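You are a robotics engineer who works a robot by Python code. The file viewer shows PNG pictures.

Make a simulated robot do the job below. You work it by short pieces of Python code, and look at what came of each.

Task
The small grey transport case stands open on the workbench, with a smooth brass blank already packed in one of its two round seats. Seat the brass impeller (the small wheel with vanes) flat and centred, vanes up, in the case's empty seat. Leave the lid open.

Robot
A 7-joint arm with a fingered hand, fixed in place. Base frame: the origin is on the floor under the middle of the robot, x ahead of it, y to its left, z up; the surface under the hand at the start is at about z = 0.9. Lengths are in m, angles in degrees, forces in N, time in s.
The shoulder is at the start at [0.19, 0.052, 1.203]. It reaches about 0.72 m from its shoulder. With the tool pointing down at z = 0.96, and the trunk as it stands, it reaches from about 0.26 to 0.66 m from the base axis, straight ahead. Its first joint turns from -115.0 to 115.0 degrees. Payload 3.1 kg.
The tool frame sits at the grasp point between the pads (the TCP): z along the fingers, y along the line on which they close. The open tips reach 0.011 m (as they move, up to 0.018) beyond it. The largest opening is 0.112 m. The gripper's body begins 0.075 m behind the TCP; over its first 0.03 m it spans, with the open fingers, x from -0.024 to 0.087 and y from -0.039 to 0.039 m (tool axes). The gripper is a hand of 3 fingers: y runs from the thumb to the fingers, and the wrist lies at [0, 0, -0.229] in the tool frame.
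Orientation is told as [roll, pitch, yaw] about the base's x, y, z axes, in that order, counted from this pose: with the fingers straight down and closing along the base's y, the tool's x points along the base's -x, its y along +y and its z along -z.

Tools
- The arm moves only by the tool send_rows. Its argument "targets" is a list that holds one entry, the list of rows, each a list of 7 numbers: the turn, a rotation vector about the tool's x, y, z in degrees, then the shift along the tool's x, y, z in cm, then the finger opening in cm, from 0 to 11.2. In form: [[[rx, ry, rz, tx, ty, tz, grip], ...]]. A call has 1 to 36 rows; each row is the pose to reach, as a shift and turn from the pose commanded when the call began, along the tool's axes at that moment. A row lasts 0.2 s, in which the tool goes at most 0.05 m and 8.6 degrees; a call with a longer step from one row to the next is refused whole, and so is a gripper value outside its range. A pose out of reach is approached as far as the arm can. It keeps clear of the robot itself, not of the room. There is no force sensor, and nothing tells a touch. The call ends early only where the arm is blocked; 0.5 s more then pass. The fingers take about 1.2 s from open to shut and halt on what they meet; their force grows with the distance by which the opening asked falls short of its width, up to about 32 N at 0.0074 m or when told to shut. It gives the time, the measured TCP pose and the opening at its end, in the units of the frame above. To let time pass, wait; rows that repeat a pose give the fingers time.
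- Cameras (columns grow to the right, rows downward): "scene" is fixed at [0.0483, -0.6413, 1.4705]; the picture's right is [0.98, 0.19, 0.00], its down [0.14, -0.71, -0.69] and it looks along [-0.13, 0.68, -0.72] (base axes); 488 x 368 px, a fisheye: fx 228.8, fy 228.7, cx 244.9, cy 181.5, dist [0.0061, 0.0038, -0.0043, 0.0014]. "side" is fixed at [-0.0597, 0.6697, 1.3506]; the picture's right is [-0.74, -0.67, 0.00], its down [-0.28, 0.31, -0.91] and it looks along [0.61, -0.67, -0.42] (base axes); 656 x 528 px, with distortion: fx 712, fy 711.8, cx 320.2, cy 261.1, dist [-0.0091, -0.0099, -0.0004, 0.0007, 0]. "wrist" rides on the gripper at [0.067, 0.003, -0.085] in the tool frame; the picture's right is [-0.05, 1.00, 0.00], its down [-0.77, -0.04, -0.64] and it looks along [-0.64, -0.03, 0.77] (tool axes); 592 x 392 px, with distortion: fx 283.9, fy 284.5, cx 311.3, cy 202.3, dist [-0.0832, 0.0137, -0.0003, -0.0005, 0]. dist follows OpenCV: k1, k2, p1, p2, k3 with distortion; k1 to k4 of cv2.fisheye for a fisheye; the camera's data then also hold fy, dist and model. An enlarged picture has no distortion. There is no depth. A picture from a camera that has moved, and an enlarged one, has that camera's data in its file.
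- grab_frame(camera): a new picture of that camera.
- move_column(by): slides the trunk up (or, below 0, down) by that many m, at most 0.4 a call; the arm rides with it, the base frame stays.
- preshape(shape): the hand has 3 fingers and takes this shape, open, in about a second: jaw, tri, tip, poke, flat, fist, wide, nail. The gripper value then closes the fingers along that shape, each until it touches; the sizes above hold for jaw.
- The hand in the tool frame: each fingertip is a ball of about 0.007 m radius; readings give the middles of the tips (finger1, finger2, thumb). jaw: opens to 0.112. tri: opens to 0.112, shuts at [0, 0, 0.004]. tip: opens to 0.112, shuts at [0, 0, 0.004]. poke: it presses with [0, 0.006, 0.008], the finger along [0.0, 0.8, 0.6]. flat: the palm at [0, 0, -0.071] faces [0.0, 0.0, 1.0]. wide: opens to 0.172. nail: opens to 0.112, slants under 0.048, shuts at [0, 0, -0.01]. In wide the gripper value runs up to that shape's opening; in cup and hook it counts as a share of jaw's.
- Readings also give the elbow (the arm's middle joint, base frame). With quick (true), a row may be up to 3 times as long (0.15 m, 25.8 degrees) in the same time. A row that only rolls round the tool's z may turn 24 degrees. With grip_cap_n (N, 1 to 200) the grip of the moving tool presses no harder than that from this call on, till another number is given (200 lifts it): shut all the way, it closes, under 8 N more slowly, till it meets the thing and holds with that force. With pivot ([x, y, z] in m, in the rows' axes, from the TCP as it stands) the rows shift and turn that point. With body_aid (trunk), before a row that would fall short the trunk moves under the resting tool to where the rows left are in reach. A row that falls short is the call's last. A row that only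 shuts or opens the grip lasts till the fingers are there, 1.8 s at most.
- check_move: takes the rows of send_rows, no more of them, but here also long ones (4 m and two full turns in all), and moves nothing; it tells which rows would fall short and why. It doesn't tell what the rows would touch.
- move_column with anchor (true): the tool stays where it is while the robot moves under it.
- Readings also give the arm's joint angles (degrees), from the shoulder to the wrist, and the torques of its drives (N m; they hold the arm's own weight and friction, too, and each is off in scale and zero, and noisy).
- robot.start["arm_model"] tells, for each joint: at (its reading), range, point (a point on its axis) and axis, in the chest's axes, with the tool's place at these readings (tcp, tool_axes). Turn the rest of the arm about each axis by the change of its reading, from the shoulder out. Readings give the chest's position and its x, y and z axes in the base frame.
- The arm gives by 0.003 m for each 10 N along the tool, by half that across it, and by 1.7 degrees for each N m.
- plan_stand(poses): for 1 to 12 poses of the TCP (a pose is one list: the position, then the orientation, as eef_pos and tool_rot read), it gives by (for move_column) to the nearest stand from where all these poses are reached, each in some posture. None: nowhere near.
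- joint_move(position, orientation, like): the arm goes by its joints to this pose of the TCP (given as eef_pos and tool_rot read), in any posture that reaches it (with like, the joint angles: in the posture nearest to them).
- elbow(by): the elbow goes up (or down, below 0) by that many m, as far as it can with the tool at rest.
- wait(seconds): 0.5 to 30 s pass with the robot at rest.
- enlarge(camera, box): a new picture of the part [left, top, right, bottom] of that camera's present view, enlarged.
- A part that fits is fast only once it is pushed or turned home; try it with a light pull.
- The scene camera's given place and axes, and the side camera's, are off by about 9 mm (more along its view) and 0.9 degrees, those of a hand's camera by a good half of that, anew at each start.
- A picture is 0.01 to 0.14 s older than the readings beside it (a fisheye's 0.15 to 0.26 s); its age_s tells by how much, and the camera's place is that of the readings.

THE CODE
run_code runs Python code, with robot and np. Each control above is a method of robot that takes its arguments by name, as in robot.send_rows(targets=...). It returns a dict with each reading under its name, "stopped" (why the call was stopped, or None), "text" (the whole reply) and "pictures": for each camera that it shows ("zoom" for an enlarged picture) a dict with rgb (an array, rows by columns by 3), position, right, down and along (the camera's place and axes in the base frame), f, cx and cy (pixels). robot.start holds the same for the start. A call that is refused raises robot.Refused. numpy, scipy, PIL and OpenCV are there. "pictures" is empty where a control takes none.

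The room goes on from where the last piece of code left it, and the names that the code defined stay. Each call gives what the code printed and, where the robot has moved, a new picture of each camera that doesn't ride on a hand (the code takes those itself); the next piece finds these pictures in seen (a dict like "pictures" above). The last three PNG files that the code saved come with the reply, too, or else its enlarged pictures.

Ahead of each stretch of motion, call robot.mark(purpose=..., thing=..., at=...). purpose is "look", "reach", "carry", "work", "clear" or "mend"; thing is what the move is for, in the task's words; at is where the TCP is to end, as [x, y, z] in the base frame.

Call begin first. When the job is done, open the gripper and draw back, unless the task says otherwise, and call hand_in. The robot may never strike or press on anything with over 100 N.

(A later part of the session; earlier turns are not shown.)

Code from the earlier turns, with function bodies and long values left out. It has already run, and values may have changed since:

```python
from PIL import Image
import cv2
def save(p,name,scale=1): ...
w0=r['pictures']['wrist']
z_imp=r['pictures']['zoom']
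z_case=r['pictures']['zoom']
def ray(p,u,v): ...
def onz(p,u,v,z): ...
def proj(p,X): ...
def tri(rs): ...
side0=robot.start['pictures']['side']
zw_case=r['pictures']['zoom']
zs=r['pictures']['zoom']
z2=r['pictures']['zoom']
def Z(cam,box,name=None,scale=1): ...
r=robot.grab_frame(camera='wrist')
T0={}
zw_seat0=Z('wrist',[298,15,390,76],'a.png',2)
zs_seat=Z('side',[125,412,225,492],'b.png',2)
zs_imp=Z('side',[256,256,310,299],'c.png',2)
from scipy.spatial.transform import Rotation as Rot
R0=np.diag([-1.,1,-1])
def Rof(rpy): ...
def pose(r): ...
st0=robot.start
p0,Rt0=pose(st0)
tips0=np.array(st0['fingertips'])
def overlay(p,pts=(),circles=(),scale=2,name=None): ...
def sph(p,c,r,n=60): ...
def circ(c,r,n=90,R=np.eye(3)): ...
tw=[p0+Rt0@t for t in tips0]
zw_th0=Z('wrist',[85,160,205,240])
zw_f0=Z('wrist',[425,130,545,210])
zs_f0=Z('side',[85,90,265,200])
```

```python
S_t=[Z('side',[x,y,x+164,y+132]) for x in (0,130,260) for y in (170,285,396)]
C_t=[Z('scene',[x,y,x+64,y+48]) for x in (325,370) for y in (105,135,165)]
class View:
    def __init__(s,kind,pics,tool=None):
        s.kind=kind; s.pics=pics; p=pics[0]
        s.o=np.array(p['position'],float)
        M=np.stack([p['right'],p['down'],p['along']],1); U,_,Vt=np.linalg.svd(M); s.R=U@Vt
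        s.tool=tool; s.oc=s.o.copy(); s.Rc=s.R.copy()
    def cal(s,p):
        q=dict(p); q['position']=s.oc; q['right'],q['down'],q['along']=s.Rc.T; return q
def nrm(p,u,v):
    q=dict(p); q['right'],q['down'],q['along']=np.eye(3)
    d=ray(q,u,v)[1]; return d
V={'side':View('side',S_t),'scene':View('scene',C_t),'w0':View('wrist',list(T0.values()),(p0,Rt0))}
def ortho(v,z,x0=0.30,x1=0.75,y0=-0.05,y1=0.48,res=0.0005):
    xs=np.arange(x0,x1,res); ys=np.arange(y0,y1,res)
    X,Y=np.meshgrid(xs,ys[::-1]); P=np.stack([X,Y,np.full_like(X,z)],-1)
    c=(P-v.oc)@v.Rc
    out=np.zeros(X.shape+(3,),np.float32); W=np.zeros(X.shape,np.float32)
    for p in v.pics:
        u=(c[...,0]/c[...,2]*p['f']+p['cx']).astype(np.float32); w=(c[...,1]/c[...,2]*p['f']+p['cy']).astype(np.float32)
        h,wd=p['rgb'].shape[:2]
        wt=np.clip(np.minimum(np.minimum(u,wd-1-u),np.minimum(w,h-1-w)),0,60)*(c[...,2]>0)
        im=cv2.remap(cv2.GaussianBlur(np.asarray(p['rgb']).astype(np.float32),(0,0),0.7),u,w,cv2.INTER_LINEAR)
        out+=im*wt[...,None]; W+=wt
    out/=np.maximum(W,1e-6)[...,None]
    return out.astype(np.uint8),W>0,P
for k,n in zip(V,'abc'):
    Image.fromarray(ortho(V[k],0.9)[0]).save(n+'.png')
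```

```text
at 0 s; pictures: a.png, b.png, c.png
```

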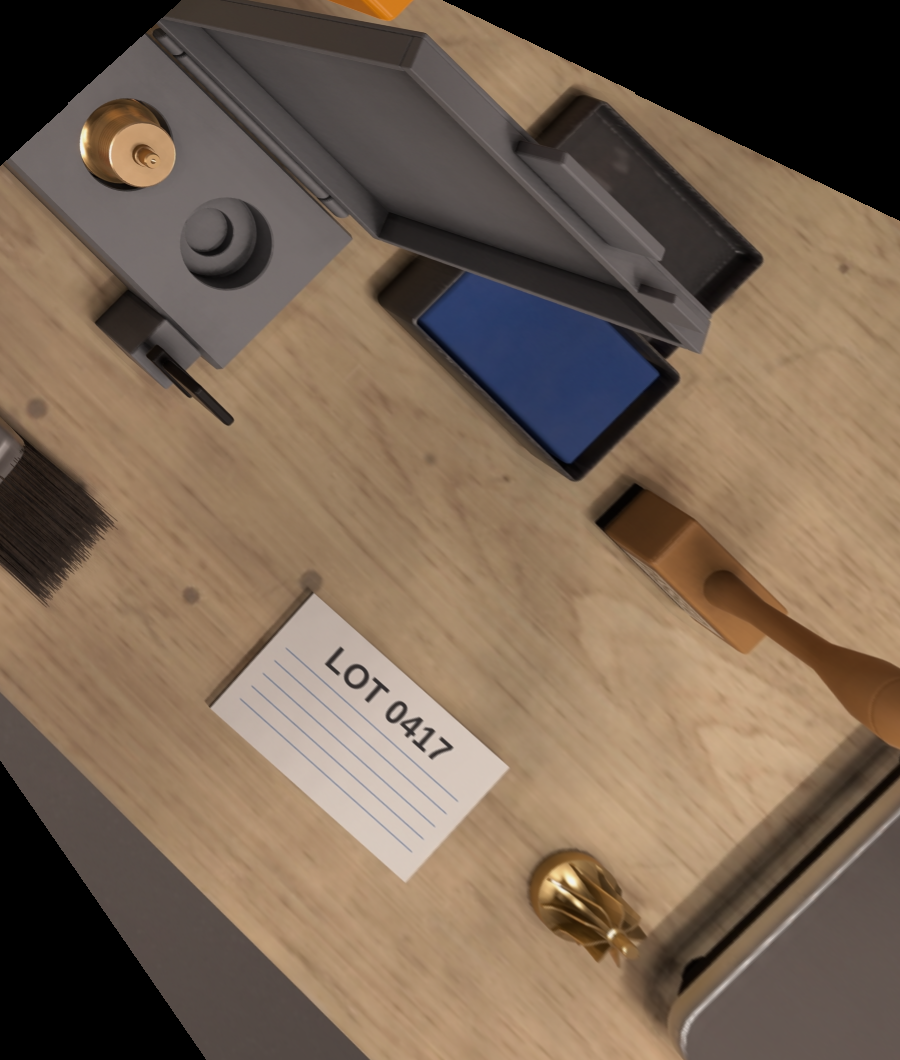

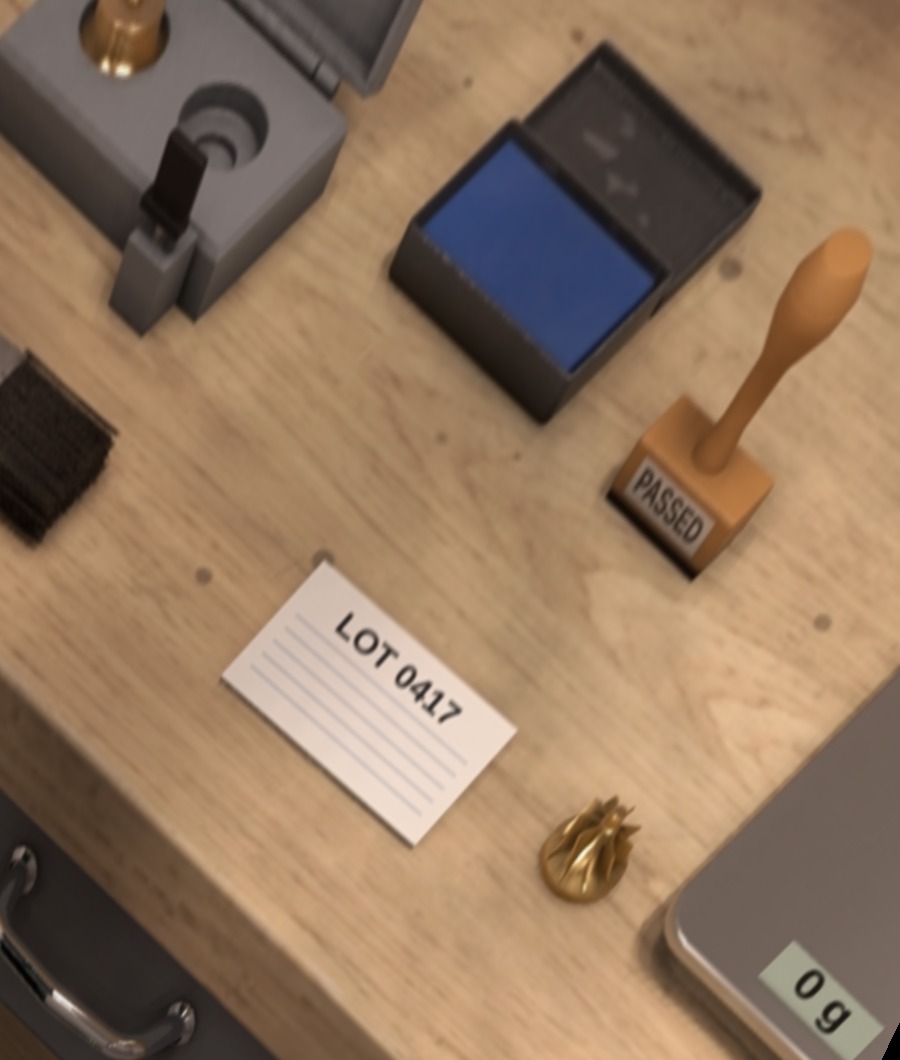

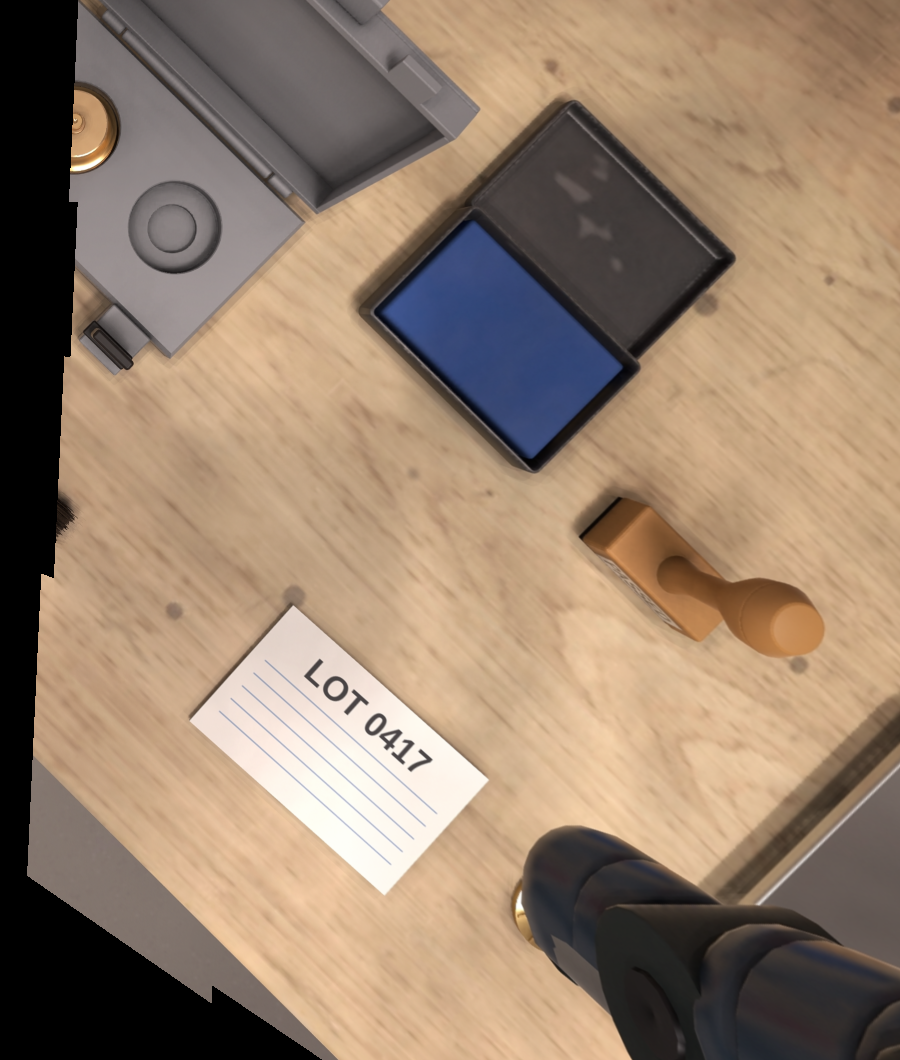

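```python
from scipy.optimize import least_squares
OB=[]  # (point name, view name, unit dir in cam, sigma rad)
PT={}  # name -> dict(X, plane)
def o2X(u,v,z=0.9,x0=0.30,y1=0.48,res=0.0005): return np.array([x0+u*res,y1-res-v*res,z])
def addX(n,vn,X,sig_m,plane):
    v=V[vn]; c=(X-v.oc)@v.Rc; L=np.linalg.norm(c)
    OB.append((n,vn,c/L,sig_m/L)); PT.setdefault(n,dict(X=np.array(X,float),plane=plane))
picks={'A':(1,(191,595),(204,576),(174,610)),'B':(1,(311,580),(322,559),(294,596)),'C':(1,(430,458),(441,437),(413,473)),
'D':(1,(506,479),(517,456),(489,493)),'E':(1,(844,268),None,(829,280)),'F':(1,None,(577,35),(551,65)),'G':(1,None,(822,622),(798,664)),
'c1':(0,(314,593),(326,561),(293,605)),'c2':(0,(509,768),(517,729),(489,779)),'c3':(0,(406,881),(413,844),(385,894)),'c4':(0,(211,707),(222,677),(190,719)),
'k1':(0,(351,238),(345,123),(303,221))}
for n,(pl,*uv) in picks.items():
    for vn,q in zip(('side','scene','w0'),uv):
        if q: addX(n,vn,o2X(*q),0.0006,pl)
TIP=[] # (view, pose view name, tip in tool, dir, sigma)
tn=np.array([[0.01,0.0625,0.0045],[-0.01,0.0625,0.0045],[0,-0.0635,0.0035]])
for t,q in zip(tn,[(272,772),(160,735),(1143,495)]): TIP.append(('side','w0',t,nrm(zs_f0,q[0]/2,q[1]/2),0.001/0.55))
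TIP.append(('w0','w0',tn[2],nrm(zw_th0,600/2,360/2),0.001/0.13))
TIP.append(('w0','w0',tn[0],nrm(zw_f0,495/2,305/2),0.001/0.13))
TIP.append(('w0','w0',tn[1],nrm(zw_f0,350/2,695/2),0.001/0.13))
for t,q in zip(tn,[(301,80),(326,81),(357,137)]): pass
TIP.append(('scene','w0',tn[2],nrm(zs,357/2,136/2),0.0015/1.0))
CAL={}
def solve(verbose=True,sp=0.0007,sr=0.12):
    wv=[k for k in V if V[k].kind=='wrist']; pn=list(PT)
    idx={};n=19
    for k in wv: idx[k]=n;n+=6
    n0=n
    pi={k:n0+3*i for i,k in enumerate(pn)}
    x0=np.zeros(n0+3*len(pn)); x0[18]=0.9
    if 'x' in CAL: x0[:19]=CAL['x'][:19]
    for k in pn: x0[pi[k]:pi[k]+3]=PT[k]['X']
    rv=lambda a:Rot.from_rotvec(a).as_matrix()
    def cams(x):
        C={};T={}
        for k,i in (('side',0),('scene',6)):
            C[k]=(V[k].o+x[i:i+3],rv(x[i+3:i+6])@V[k].R)
        for k in wv:
            v=V[k];p,R=v.tool;i=idx[k]
            p2=p+x[i:i+3];R2=rv(x[i+3:i+6])@R
            T[k]=(p2,R2)
            C[k]=(p2+R2@(CT_o+x[12:15]),R2@rv(x[15:18])@CT_R)
        return C,T
    on=np.array([pi[o[0]] for o in OB]);od=np.array([o[2] for o in OB]);osg=np.array([o[3] for o in OB]);ov=np.array([o[1] for o in OB])
    pl=np.array([pi[k]+2 for k in pn if PT[k]['plane']==1],int)
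    def res(x,parts=False):
        C,T=cams(x)
        X=np.stack([x[on],x[on+1],x[on+2]],1);r=np.zeros((len(OB),3))
        for k in C:
            m=ov==k
            c=(X[m]-C[k][0])@C[k][1];c/=np.linalg.norm(c,axis=1)[:,None];r[m]=(c-od[m])/osg[m,None]
        rt=[]
        for vn,pv,t,d,s in TIP:
            c=(T[pv][0]+T[pv][1]@t-C[vn][0])@C[vn][1];rt.append((c/np.linalg.norm(c)-d)/s)
        pr=[x[0:3]/.006,x[3:6]/np.radians(.6),x[6:9]/.006,x[9:12]/np.radians(.6),x[12:15]/.004,x[15:18]/np.radians(.4),[(x[18]-.9)/.01]]
        for k in wv: pr+= [x[idx[k]:idx[k]+3]/sp,x[idx[k]+3:idx[k]+6]/np.radians(sr)]
        if parts: return r,np.array(rt)
        return np.concatenate([r.ravel(),np.ravel(rt),(x[pl]-x[18])/1e-4,np.concatenate(pr)])
    s=least_squares(res,x0,x_scale=1e-3,loss='soft_l1',f_scale=2.0)
    x=s.x;C,T=cams(x);CAL.update(x=x,T=T,zt=x[18],o=CT_o+x[12:15],R=rv(x[15:18])@CT_R)
    for k in C: V[k].oc,V[k].Rc=C[k]
    for k in pn: PT[k]['X']=x[pi[k]:pi[k]+3]
    sd=np.sqrt(np.diag(np.linalg.inv(s.jac.T@s.jac)))
    if verbose:
        np.set_printoptions(precision=4,suppress=True,linewidth=160)
        for nm,i in (('side',0),('scene',6),('wrist',12)): print(nm,(x[i:i+3]*1e3).round(1),np.degrees(x[i+3:i+6]).round(2),'sd',(sd[i:i+3]*1e3).round(1),np.degrees(sd[i+3:i+6]).round(2))
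        for k in wv: print(k,(x[idx[k]:idx[k]+3]*1e3).round(2),np.degrees(x[idx[k]+3:idx[k]+6]).round(2))
        r,rt=res(x,True);print('table',x[18].round(4),sd[18].round(4),'rms',np.sqrt((r**2).sum(1).mean()).round(2),'tips',np.linalg.norm(rt,axis=1).round(1))
CT_o=np.array([0.067,0.003,-0.085]); CT_o=Rt0.T@(V['w0'].o-p0); CT_R=Rt0.T@V['w0'].R
solve()
for k in PT: print(k,PT[k]['X'])
sd_=V['side'].cal(zs_imp); zt=CAL['zt']
print('imp',onz(sd_,668/2,580/2,zt+.003), onz(sd_,664/2,312/2,zt+.0203))
print('seat',tri([ray(V['side'].cal(zs_seat),636/2,449/2),ray(V['w0'].cal(zw_seat0),573/2,411/2)]))
```

```text
side [-0.3 -9.7 -3.6] [-0.01  0.25 -0.04] sd [3.2 2.8 2.3] [0.23 0.18 0.26]
scene [-7.7 -4.2 -5.6] [0.1  0.26 0.05] sd [4.7 5.2 3.8] [0.16 0.17 0.24]
wrist [-4.1  0.7  4.4] [-0.12  0.52  0.01] sd [0.8 1.  0.9] [0.26 0.23 0.24]
w0 [0.09 0.16 0.11] [-0.    0.04  0.01]
table 0.9011 0.002 rms 0.48 tips [0.4 0.1 0.3 0.1 0.2 0.4 0.9]
A [0.3866 0.1787 0.9011]
B [0.4451 0.1863 0.9011]
C [0.5035 0.2466 0.9011]
D [0.5406 0.2367 0.9011]
E [0.7056 0.3409 0.9011]
F [0.5709 0.4461 0.9011]
G [0.6903 0.1538 0.9011]
c1 [0.4446 0.1822 0.9031]
c2 [0.5384 0.0983 0.9039]
c3 [0.4881 0.0424 0.9037]
c4 [0.3943 0.1261 0.9028]
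k1 [0.443  0.368  0.9198]
imp [0.5715 0.034  0.9041] [0.571  0.0344 0.9214]
seat (array([0.3828, 0.3659, 0.9204]), [np.float64(0.00040046999672469646), np.float64(0.000400469996724697)])
at 0 s; pictures: none, as the robot has not moved
```

```python
CMD={'p':p0.copy(),'R':Rt0.copy(),'g':11.2}
def ease(n):
    t=np.arange(1,n+1)/n; return 0.5-0.5*np.cos(np.pi*t)
def rows_for(poses):
    out=[]
    for p,R,g in poses:
        out.append([*np.degrees(Rot.from_matrix(CMD['R'].T@R).as_rotvec()),*(CMD['R'].T@(p-CMD['p'])*100),g])
    return [[float(round(a,4)) for a in r] for r in out]
def line(p1,R1=None,g1=None,n=8):
    R1=CMD['R'] if R1 is None else R1; g1=CMD['g'] if g1 is None else g1
    w=Rot.from_matrix(CMD['R'].T@R1).as_rotvec()
    return [(CMD['p']+(np.array(p1)-CMD['p'])*s,CMD['R']@Rot.from_rotvec(w*s).as_matrix(),CMD['g']+(g1-CMD['g'])*s) for s in ease(n)]
LOG=[]
def go(poses,**kw):
    r=robot.send_rows(targets=[rows_for(poses)],**kw)
    CMD['p'],CMD['R'],CMD['g']=poses[-1][0].copy(),poses[-1][1].copy(),poses[-1][2]
    LOG.append((dict(CMD),r)); print(r['text']); print('cmd',CMD['p'],'stopped',r['stopped'])
    return r
YAW=43.0; Rg=Rof([0,0,YAW])
pre=np.array([0.5717,0.0336,0.975])
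# a gently arched path: the descent comes mostly at the end
n=14; ss=ease(n); w=Rot.from_matrix(CMD['R'].T@Rg).as_rotvec()
P0=CMD['p'].copy(); Pc=np.array([0.555,0.06,1.12])
path=[((1-s)**2*P0+2*s*(1-s)*Pc+s*s*pre,CMD['R']@Rot.from_rotvec(w*s).as_matrix(),11.2+(4.6-11.2)*s) for s in ss]
print(np.linalg.norm(np.diff([P0]+[q[0] for q in path],axis=0),axis=1).round(3))
print(robot.check_move(targets=[rows_for(path)])['text'])
print(robot.plan_stand(poses=[[0.5717,0.0336,0.92,0,0,YAW],[0.383,0.366,0.935,0,0,YAW],[0.383,0.366,1.05,0,0,YAW]])['text'])
```

```text
[0.008 0.023 0.036 0.045 0.05  0.051 0.048 0.043 0.037 0.03  0.024 0.018 0.011 0.004]
every row is in reach
fingertips at the last pose, as now bent (base frame): [[0.522, 0.072, 0.97], [0.537, 0.086, 0.97], [0.615, -0.012, 0.971]]
by: 0.0
at 0 s; pictures: scene, side
```

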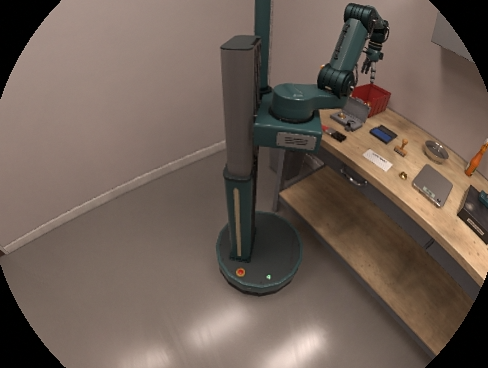

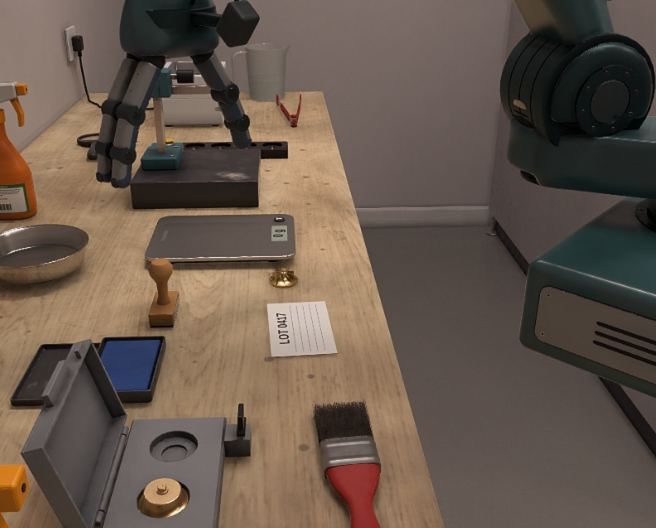

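```python
ss=ease(16)
path=[((1-s)**2*P0+2*s*(1-s)*Pc+s*s*pre,CMD['R']@Rot.from_rotvec(w*s).as_matrix(),11.2+(4.6-11.2)*s) for s in ss]
robot.mark(purpose='reach',thing='brass impeller',at=[0.5717,0.0336,0.924])
r1=go(path)
w1=robot.grab_frame(camera='wrist')['pictures']['wrist']; save(w1,'w1.png',2)
p1,Rt1=pose(r1)
print('cam in tool',Rt1.T@(w1['position']-p1), Rt1.T@w1['right'],Rt1.T@w1['down'],Rt1.T@w1['along'])
```

```text
time: 4.5
eef_pos: [0.5723, 0.0346, 0.9749]
tool_rot: [0.1, 0.0, 43.1]
opening: 0.046
shape: jaw
fingertips: [[0.0102, 0.0295, 0.0042], [-0.0096, 0.0304, 0.0038], [-0.0006, -0.0311, 0.0033]]
joint angles: [15.7, -26.4, 50.1, 87.0, 0.1, 42.8, -122.4]
joint torques: [0.24, -0.18, -13.24, -2.94, 0.01, 0.06, 0.01]
elbow: [0.3914, -0.0004, 1.3456]
joints allow a turn about the tool's z of: [310.0, -50.0]
trunk travel left (down, up): [-0.8, 0.19]
chest position: [0.0023, 0.0007, 1.2234]
chest axes: [[1.0, 0.0, -0.0021], [0.0, 1.0, -0.001], [0.0021, 0.001, 1.0]]
cmd [0.5717 0.0336 0.975 ] stopped None
cam in tool [ 0.0671  0.0054 -0.0843] [-0.0474  0.9989 -0.0011] [-0.7712 -0.0372 -0.6355] [-0.6348 -0.0293  0.7722]
at 4 s; pictures: scene, side, w1.png
```

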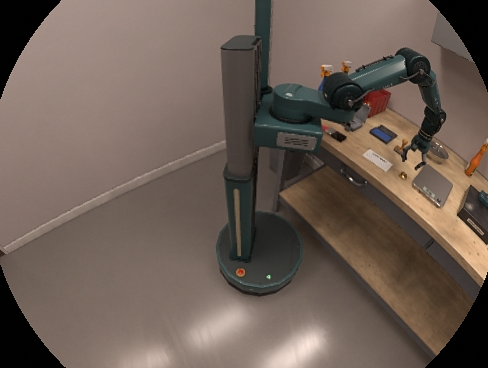

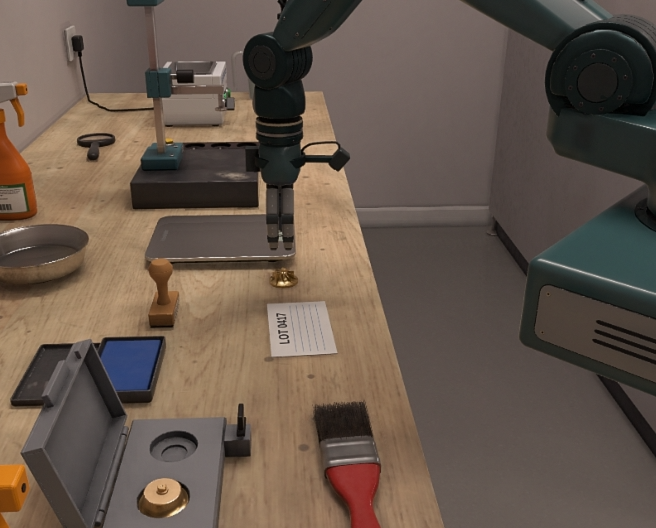

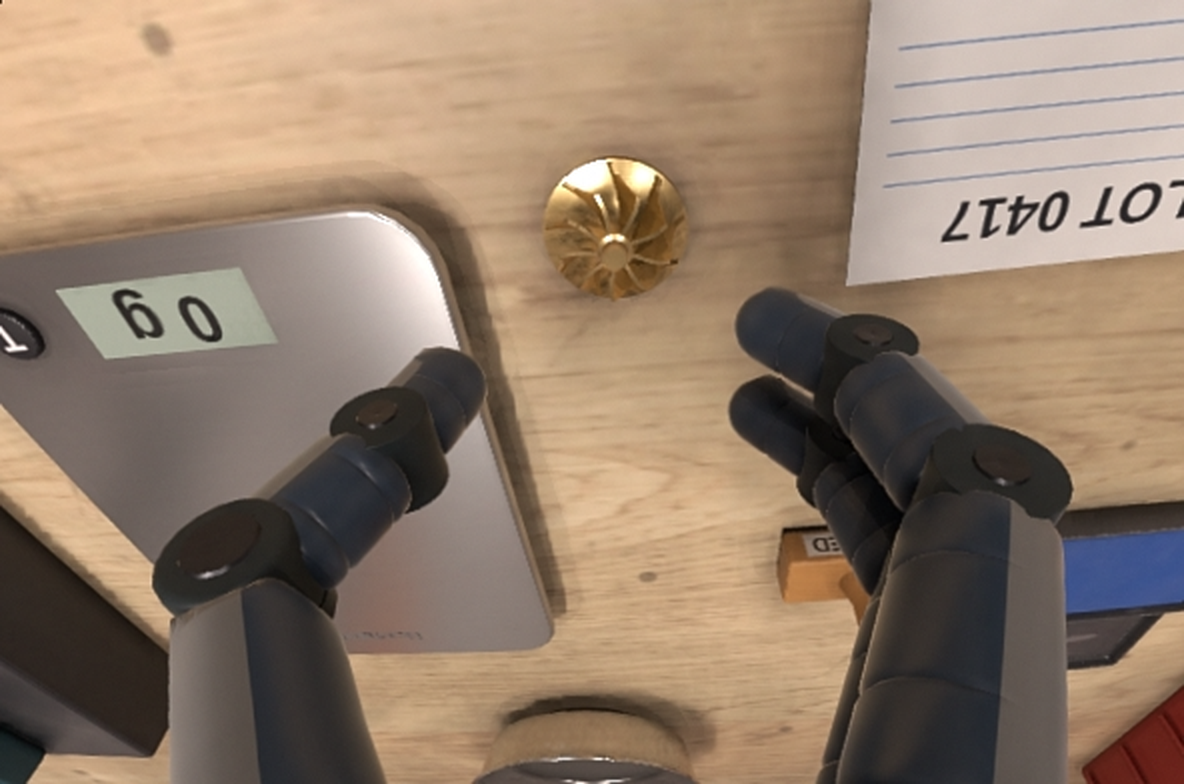

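```python
T1=[Z('wrist',[x,y,x+180,y+120]) for x in (0,140,280,412) for y in (0,95,190,272)]
zw_imp1=Z('wrist',[245,70,370,153],'a.png',2)
zw_tip1=Z('wrist',[180,120,450,260],'b.png',2)
zs_1=Z('side',[235,215,335,295],'c.png',2)
zc_1=Z('scene',[385,138,440,185])
print(zw_tip1['rgb'].shape, zc_1['rgb'].shape, zw_imp1['position'],w1['position'])
```

```text
(393, 592, 3) (488, 488, 3) [ 0.5197 -0.0074  1.0592] [ 0.5197 -0.0074  1.0592]
at 4 s; pictures: a.png, b.png, c.png
```

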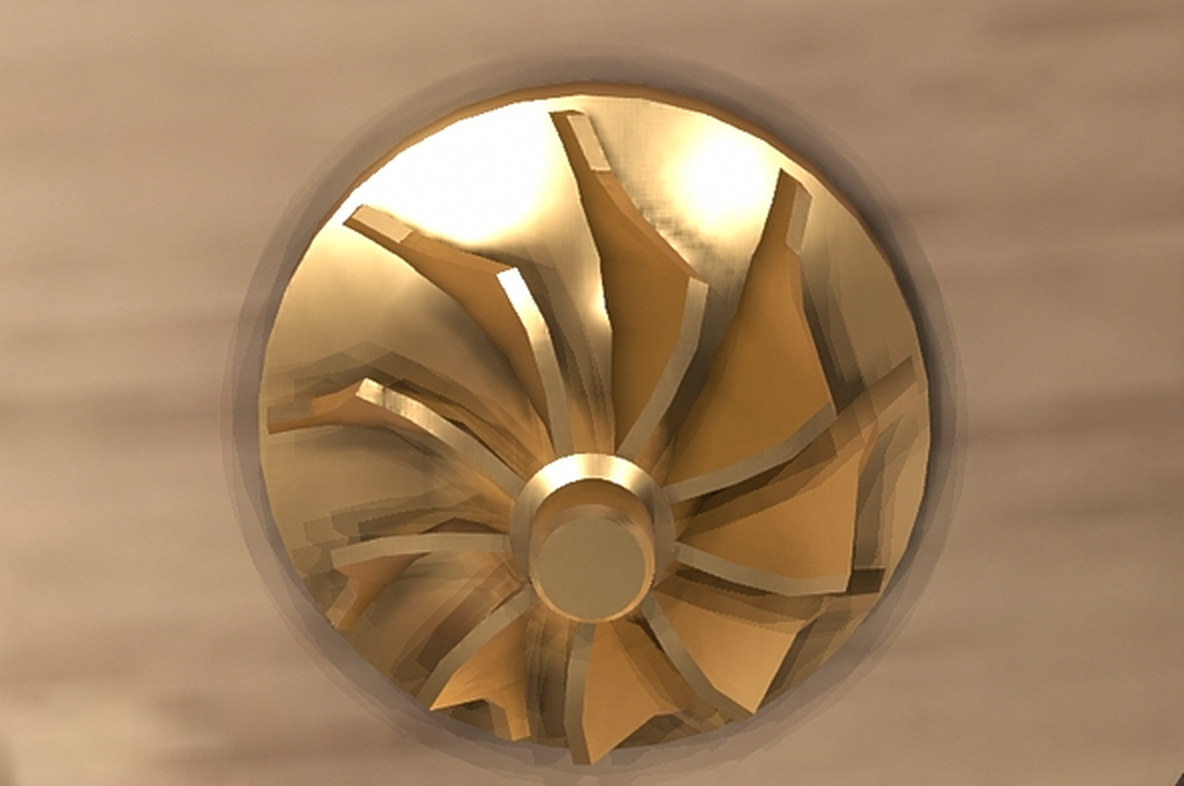

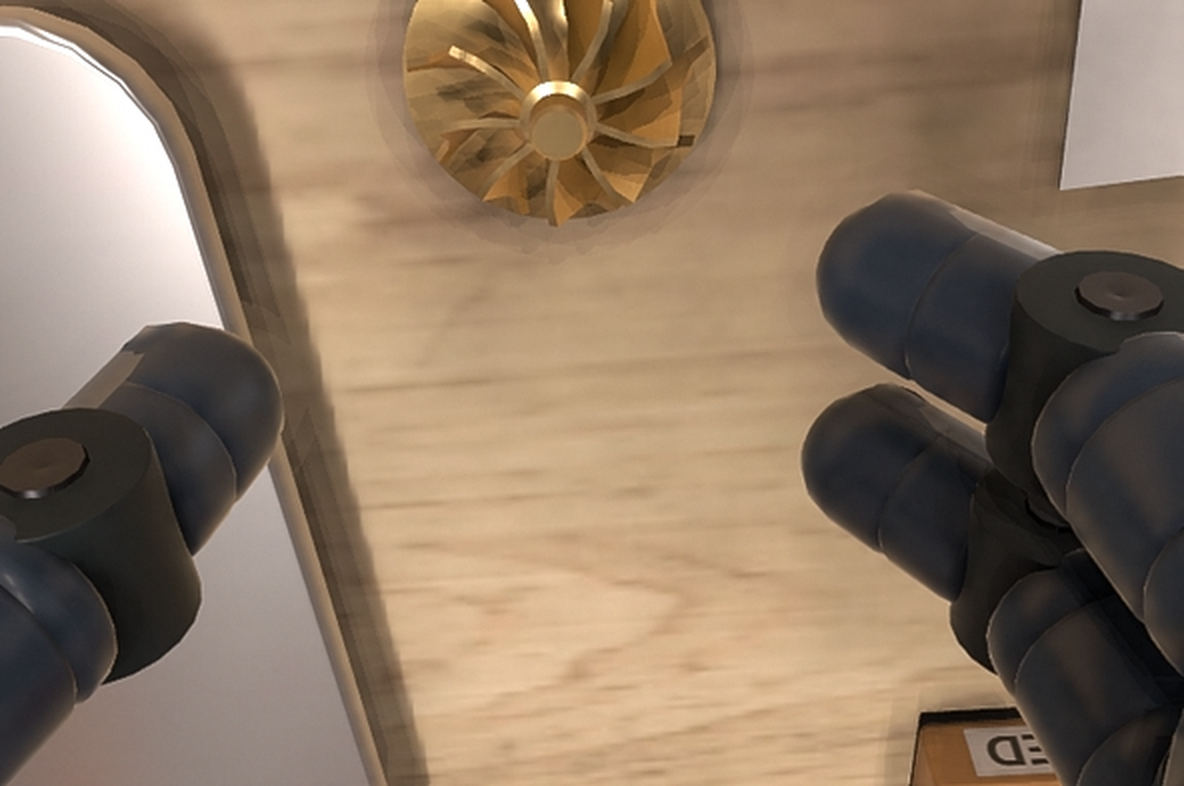

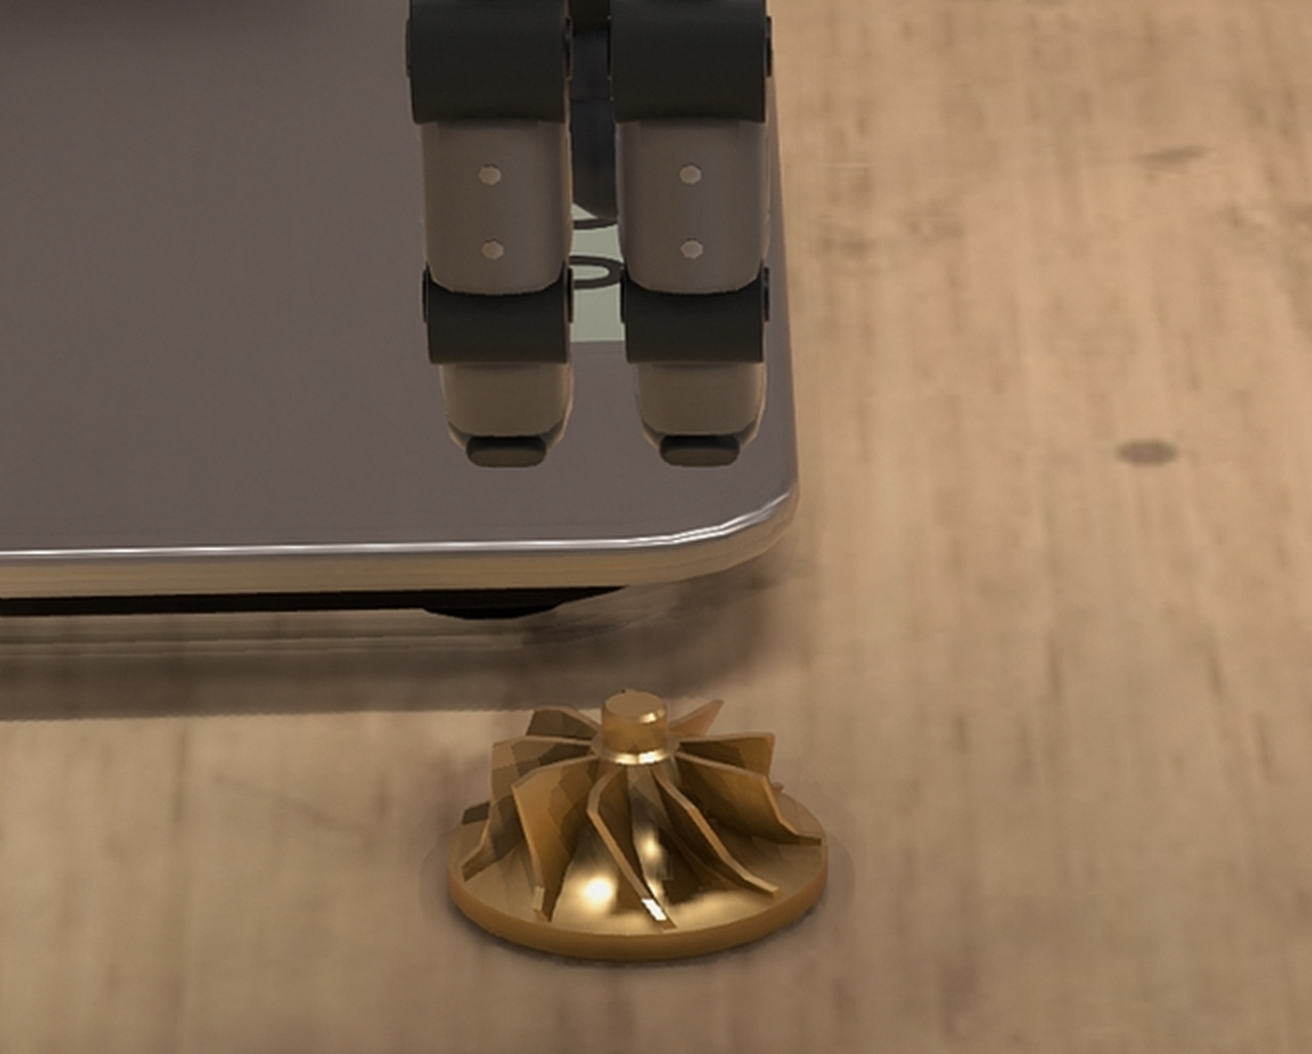

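```python
def addview(name,pics,r):
    p,R=pose(r); v=View('wrist',pics,None)
    # mean of the three estimates of the tool's place: reading, camera's place, command
    Rc=v.R@CT_R.T; pc=v.o-Rc@CT_o
    Rm=Rot.from_matrix([R,Rc]).mean().as_matrix()
    v.tool=((p+pc)/2,Rm); v.oc=v.tool[0]+Rm@CAL['o']; v.Rc=Rm@CAL['R']; V[name]=v
    print(name,'tool',v.tool[0],p,pc)
# camera's given place in the tool frame: mean of the readings
CT_o=(Rt0.T@(V['w0'].o-p0)+Rt1.T@(w1['position']-p1)+np.array([0.067,0.003,-0.085]))/3
v=V['w0']; v.tool=((p0+v.o-Rt0@CT_o)/2,Rt0)
addview('w1',T1,r1)
def hp(im):
    g=np.log(im.astype(np.float32).mean(2)+5); return cv2.GaussianBlur(g,(0,0),1.5)-cv2.GaussianBlur(g,(0,0),10)
def wood(im,m):
    f=cv2.GaussianBlur(im,(0,0),1).astype(float); r,g,b=f[...,0],f[...,1],f[...,2]
    return m&(r>105)&(g/(r+1)>.70)&(g/(r+1)<.9)&(b/(r+1)>.5)&(b/(r+1)<.76)
def automatch(a,b,box,step=60,h=30,S=14,thr=0.8,sig=0.0004):
    kw=dict(x0=box[0],x1=box[1],y0=box[2],y1=box[3])
    A,ma,P=ortho(V[a],CAL['zt'],**kw);B,mb,_=ortho(V[b],CAL['zt'],**kw)
    wa,wb=wood(A,ma),wood(B,mb);ha,hb=hp(A),hp(B);cnt=0;ds=[]
    for i in range(h+S,A.shape[0]-h-S,step):
        for j in range(h+S,A.shape[1]-h-S,step):
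            if wa[i-h-8:i+h+8,j-h-8:j+h+8].mean()<.995 or wb[i-h-8:i+h+8,j-h-8:j+h+8].mean()<.995: continue
            c=cv2.matchTemplate(hb[i-h-S:i+h+S,j-h-S:j+h+S],ha[i-h:i+h,j-h:j+h],cv2.TM_CCOEFF_NORMED)
            k,l=np.unravel_index(c.argmax(),c.shape)
            if c[k,l]<thr or not(0<k<2*S and 0<l<2*S): continue
            gq=np.array([c[k+1,l]-c[k-1,l],c[k,l+1]-c[k,l-1]])/2
            hx=(c[k+1,l+1]-c[k+1,l-1]-c[k-1,l+1]+c[k-1,l-1])/4
            H=np.array([[c[k+1,l]-2*c[k,l]+c[k-1,l],hx],[hx,c[k,l+1]-2*c[k,l]+c[k,l-1]]])
            if np.linalg.eigvalsh(H).max()>-0.006: continue
            d=-np.linalg.solve(H,gq)+[k-S,l-S]
            n=f'{a}_{b}_{i}_{j}';X=P[i,j]
            addX(n,a,X,sig,1);addX(n,b,X+np.array([d[1],-d[0],0])*.0005,sig,1);cnt+=1;ds.append(d*.5)
    print(a,b,cnt,np.mean(ds,0) if ds else None,np.std(ds,0) if ds else None)
def addpx(n,vn,p,u,v,sig_m,X,plane=0,sc=2):
    L=np.linalg.norm(np.array(X)-V[vn].oc)
    OB.append((n,vn,nrm(p,(u+.5)/sc-.5,(v+.5)/sc-.5),sig_m/L)); PT.setdefault(n,dict(X=np.array(X,float),plane=plane))
Xn=[0.571,0.0344,0.9214]
addpx('nub','side',zs_imp,664,311,.0002,Xn); addpx('nub','w1',zw_imp1,592,567,.0002,Xn)
addpx('c2','w1',zw_tip1,1060,190,.0003,PT['c2']['X'])
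t1=np.array([[0.01,0.0298,0.004],[-0.01,0.0298,0.004],[0,-0.0308,0.0033]])
for t,q in zip(t1,[(900,275),(875,458),(203,403)]): TIP.append(('w1','w1',t,nrm(zw_tip1,q[0]/2,q[1]/2),0.0006/0.11))
for t,q in zip(t1[:2],[(700,395),(506,395)]): TIP.append(('side','w1',t,nrm(zs_1,q[0]/2,q[1]/2),0.0006/0.95))
solve()
box=(0.38,0.80,-0.12,0.36)
automatch('w1','side',box);automatch('w1','w0',box);automatch('w0','side',box,step=80);automatch('w1','scene',box,step=80)
solve()
print(PT['nub'])
save(zc_1,'a.png',2)
```

```text
w1 tool [0.5719 0.035  0.9744] [0.5723 0.0346 0.9749] [0.5715 0.0354 0.9739]
side [-0.7 -9.2 -2.9] [-0.01  0.26 -0.07] sd [2.5 2.1 2. ] [0.15 0.16 0.16]
scene [-8.6 -5.1 -5.3] [0.12 0.27 0.01] sd [4.1 3.2 3.4] [0.15 0.16 0.22]
wrist [-4.2  0.8  2.7] [-0.1   0.57  0.07] sd [0.6 0.6 0.7] [0.19 0.2  0.18]
w0 [ 0.03  0.17 -0.01] [0.   0.06 0.01]
w1 [ 0.08 -0.01  0.1 ] [ 0.01 -0.01 -0.01]
table 0.9012 0.0009 rms 0.48 tips [0.4 0.2 0.3 0.3 0.4 0.4 0.8 0.5 0.5 0.4 0.3 0.7]
w1 side 19 [2.0533 0.7421] [0.7095 0.2884]
w1 w0 19 [1.9746 0.3763] [0.7959 0.1603]
w0 side 35 [0.1963 0.2101] [0.4005 0.3189]
w1 scene 11 [1.6562 0.1138] [1.0896 0.3981]
side [  0.1 -10.5  -1.6] [ 0.02  0.4  -0.02] sd [1.8 1.8 1.2] [0.06 0.06 0.14]
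scene [-6.  -6.6 -6.8] [0.22 0.32 0.16] sd [2.9 2.8 2.5] [0.11 0.09 0.16]
wrist [-4.5  1.2  2.6] [0.04 0.71 0.09] sd [0.4 0.4 0.5] [0.11 0.1  0.16]
w0 [0.12 0.3  0.02] [0.05 0.07 0.08]
w1 [-0.04 -0.11  0.08] [-0.03 -0.05 -0.07]
table 0.9013 0.0008 rms 0.24 tips [0.8 0.4 0.4 0.5 0.4 0.4 0.6 0.3 0.5 0.5 0.5 0.8]
{'X': array([0.5704, 0.0342, 0.9216]), 'plane': 0}
at 4 s; pictures: a.png
```

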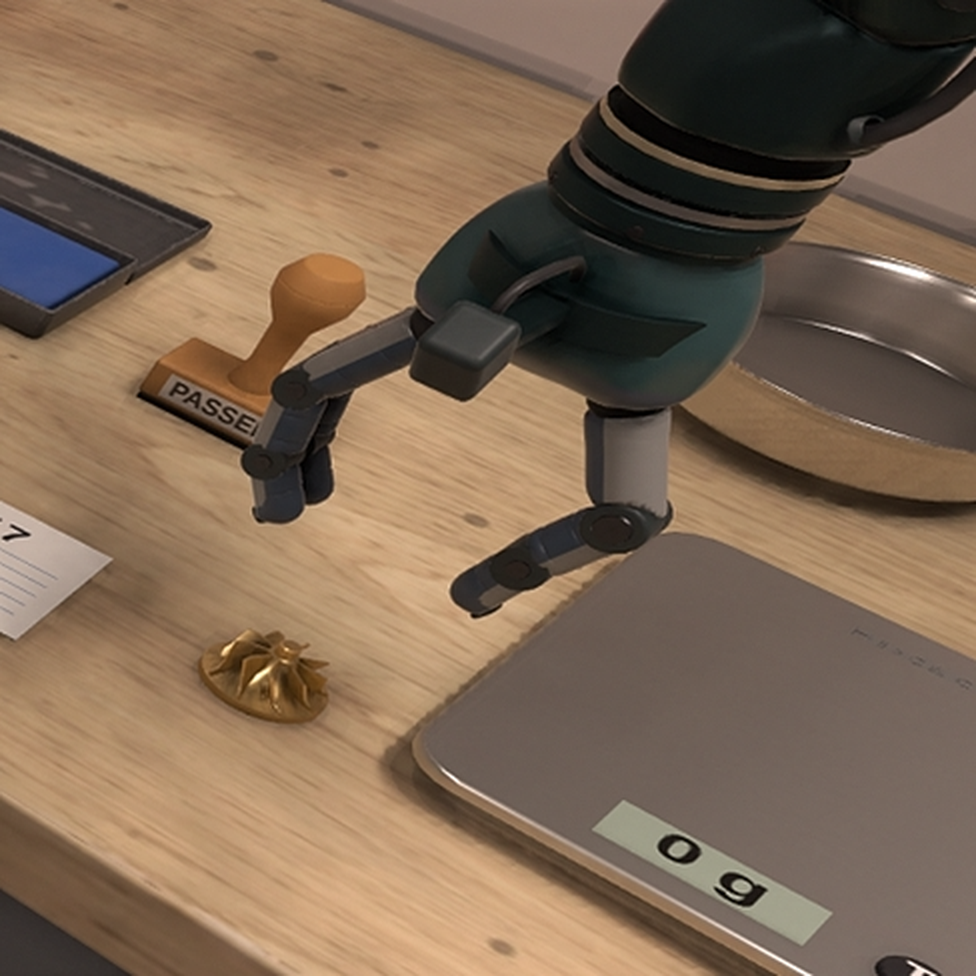

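```python
zt=CAL['zt']; nub=PT['nub']['X']
def px(vn,p,u,v,sc=2): return ray(V[vn].cal(p),(u+.5)/sc-.5,(v+.5)/sc-.5)
def pz(vn,p,u,v,z,sc=2):
    o,d=px(vn,p,u,v,sc); return o+d*(z-o[2])/d[2]
def tool_xy(X,c=nub): return (Rg.T@(X-np.array([c[0],c[1],zt]))*[1,1,-1]*1e3).round(1)
# vane tips seen in both
for a,b in [((838,412),(588,508)),((707,283),(770,505)),((510,272),(905,447)),((367,381),(920,366)),((847,585),(442,463)),((750,716),(405,384)),((333,555),(824,302))]:
    X,e=tri([px('w1',zw_imp1,*a),px('side',zs_imp,*b)]); q=tool_xy(X); print(q,np.hypot(*q[:2]).round(1),np.degrees(np.arctan2(q[1],q[0])).round(0),np.round(np.array(e)*1e3,2))
print('vane tips at z=16')
for a in [(838,412),(707,283),(510,272),(367,381),(333,555),(423,703),(582,762),(750,716),(847,585)]:
    q=tool_xy(pz('w1',zw_imp1,*a,zt+.016)); print(q,np.hypot(*q[:2]).round(1),np.degrees(np.arctan2(q[1],q[0])).round(0))
def fitc(P):
    P=np.array(P); A=np.c_[2*P[:,:2],np.ones(len(P))]; s=np.linalg.lstsq(A,(P[:,:2]**2).sum(1),rcond=None)[0]
    r=np.sqrt(s[2]+s[0]**2+s[1]**2); return s[:2],r,(np.linalg.norm(P[:,:2]-s[:2],axis=1)-r).std()
print('base',fitc([pz('w1',zw_imp1,*a,zt+.003) for a in [(260,420),(930,430),(600,96),(355,192),(835,196),(330,622),(865,615),(660,740)]]))
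print('scale edge',[tool_xy(pz('w1',zw_tip1,*a,zt+.012)) for a in [(190,150),(250,335),(385,785)]])
rimw=[(336,430),(811,390),(592,142),(555,680),(400,243),(745,225),(745,585),(400,600)]
rims=[(315,480),(957,408),(695,241),(580,658),(400,345),(880,291),(880,560),(400,616)]
for z in (0.918,0.919,0.920,0.921,0.922):
    print(z,fitc([pz('w0',zw_seat0,*a,z) for a in rimw]),fitc([pz('side',zs_seat,*a,z) for a in rims]))
inw=[(441,412),(690,390),(575,262),(555,545),(480,303),(655,303),(655,495),(475,505)]
ins=[(477,560),(818,515),(672,423),(540,462),(770,445),(775,597),(520,625)]
for z in (0.912,0.913,0.914,0.915):
    print(z,fitc([pz('w0',zw_seat0,*a,z) for a in inw]),fitc([pz('side',zs_seat,*a,z) for a in ins]))
print(PT['k1'])
```

```text
[ 0.3 13.6 12.6] 13.6 89.0 [4.53 4.53]
[ 8.8  6.6 10.2] 11.0 37.0 [2.86 2.86]
[13.2 -3.9  9.9] 13.8 -16.0 [0.38 0.38]
[ 11.4 -11.6  12.5] 16.3 -45.0 [3.17 3.17]
[-8.4 13.9 15.6] 16.2 121.0 [4.06 4.06]
[-12.6   8.3  18.7] 15.1 147.0 [1.96 1.96]
[  4.7 -13.7  16.6] 14.5 -71.0 [4.63 4.63]
vane tips at z=16
[ 6.4 13.8 16. ] 15.2 65.0
[13.8  6.9 16. ] 15.4 27.0
[14.8 -3.6 16. ] 15.2 -14.0
[  9.3 -11.8  16. ] 15.0 -52.0
[ -0.6 -14.9  16. ] 14.9 -92.0
[-10.1 -10.6  16. ] 14.6 -134.0
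[-14.4  -1.5  16. ] 14.5 -174.0
[-11.8   8.7  16. ] 14.7 144.0
[-3.8 14.4 16. ] 14.9 105.0
base (array([0.5706, 0.0343]), np.float64(0.020228375374278088), np.float64(5.5905308570425783e-05))
scale edge [array([ -3.7, -47.2,  12. ]), array([-31.9, -45.6,  12. ]), array([-137.5,  -41.8,   12. ])]
0.918 (array([0.3834, 0.3657]), np.float64(0.02201837005990064), np.float64(0.00027105696866350926)) (array([0.3859, 0.3631]), np.float64(0.022076785935765942), np.float64(0.00017154549004438558))
0.919 (array([0.3832, 0.3656]), np.float64(0.02195587673980444), np.float64(0.0002702876451458964)) (array([0.3848, 0.3638]), np.float64(0.022025561984248772), np.float64(0.00017114745937582253))
0.92 (array([0.383 , 0.3655]), np.float64(0.02189338341970526), np.float64(0.0002695183216282978)) (array([0.3838, 0.3645]), np.float64(0.02197433803273308), np.float64(0.000170749428707306))
0.921 (array([0.3829, 0.3654]), np.float64(0.021830890099619603), np.float64(0.00026874899811067253)) (array([0.3828, 0.3652]), np.float64(0.021923114081215715), np.float64(0.00017035139803879028))
0.922 (array([0.3827, 0.3653]), np.float64(0.021768396779521446), np.float64(0.00026797967459306457)) (array([0.3817, 0.3659]), np.float64(0.021871890129695398), np.float64(0.0001699533673702413))
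0.912 (array([0.3829, 0.3655]), np.float64(0.011786376399261134), np.float64(0.0001396852983801902)) (array([0.3839, 0.3645]), np.float64(0.011823216967422641), np.float64(5.988410557052783e-05))
0.913 (array([0.3827, 0.3654]), np.float64(0.011753484024899874), np.float64(0.00013929547703286278)) (array([0.3829, 0.3652]), np.float64(0.011796160660012163), np.float64(5.9747066491064434e-05))
0.914 (array([0.3826, 0.3653]), np.float64(0.011720591650525082), np.float64(0.00013890565568554233)) (array([0.3819, 0.3658]), np.float64(0.011769104352600689), np.float64(5.961002741166407e-05))
0.915 (array([0.3824, 0.3652]), np.float64(0.011687699276158018), np.float64(0.0001385158343382131)) (array([0.3809, 0.3665]), np.float64(0.011742048045197663), np.float64(5.9472988332216065e-05))
{'X': array([0.4422, 0.3677, 0.9203]), 'plane': 0}
at 4 s; pictures: none, as the robot has not moved
```

```python
Tp,TR=CAL['T']['w1']; off=Tp-CMD['p']; print(off, Rot.from_matrix(TR@R0).as_euler('xyz',degrees=True))
YAW=34.0; Rg=Rof([0,0,YAW])
imp=np.array([0.5705,0.03425,zt])
tgt=imp+np.array([0,0,0.0133+0.0037])-Rg@np.array([0,0.0005,0])
robot.mark(purpose='reach',thing='brass impeller',at=[float(a) for a in tgt.round(4)])
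r2=go(line(tgt-off,Rg,4.0,n=7))
w2=robot.grab_frame(camera='wrist')['pictures']['wrist']
T2=[Z('wrist',[x,y,x+180,y+120]) for x in (0,140,280,412) for y in (0,95,190,272)]
zw_2=Z('wrist',[205,110,415,250],'a.png',2)
zs_2=Z('side',[235,225,335,305],'b.png',2)
zc_2=Z('scene',[385,155,425,190],'c.png',2)
addview('w2',T2,r2)
```

```text
[ 0.0001  0.0013 -0.0005] [ 0.0419  0.0199 42.9671]
time: 6.3
eef_pos: [0.5704, 0.0311, 0.9184]
tool_rot: [-0.2, 0.2, 34.2]
opening: 0.0401
shape: jaw
fingertips: [[0.0099, 0.027, 0.0038], [-0.0104, 0.0267, 0.004], [-0.0001, -0.0284, 0.0042]]
joint angles: [14.4, -24.6, 59.3, 85.4, -0.3, 35.2, -113.8]
joint torques: [-0.06, -0.21, -13.66, -2.57, 0.0, -0.07, 0.06]
elbow: [0.415, 0.0056, 1.3161]
joints allow a turn about the tool's z of: [300.0, -60.0]
trunk travel left (down, up): [-0.8, 0.19]
chest position: [0.0025, 0.0008, 1.2234]
chest axes: [[1.0, 0.0, -0.0022], [0.0, 1.0, -0.0011], [0.0022, 0.0011, 1.0]]
cmd [0.5706 0.0325 0.9188] stopped None
w2 tool [0.5704 0.0314 0.9179] [0.5704 0.0311 0.9184] [0.5705 0.0316 0.9174]
at 6 s; pictures: scene, side, a.png, b.png, c.png
```

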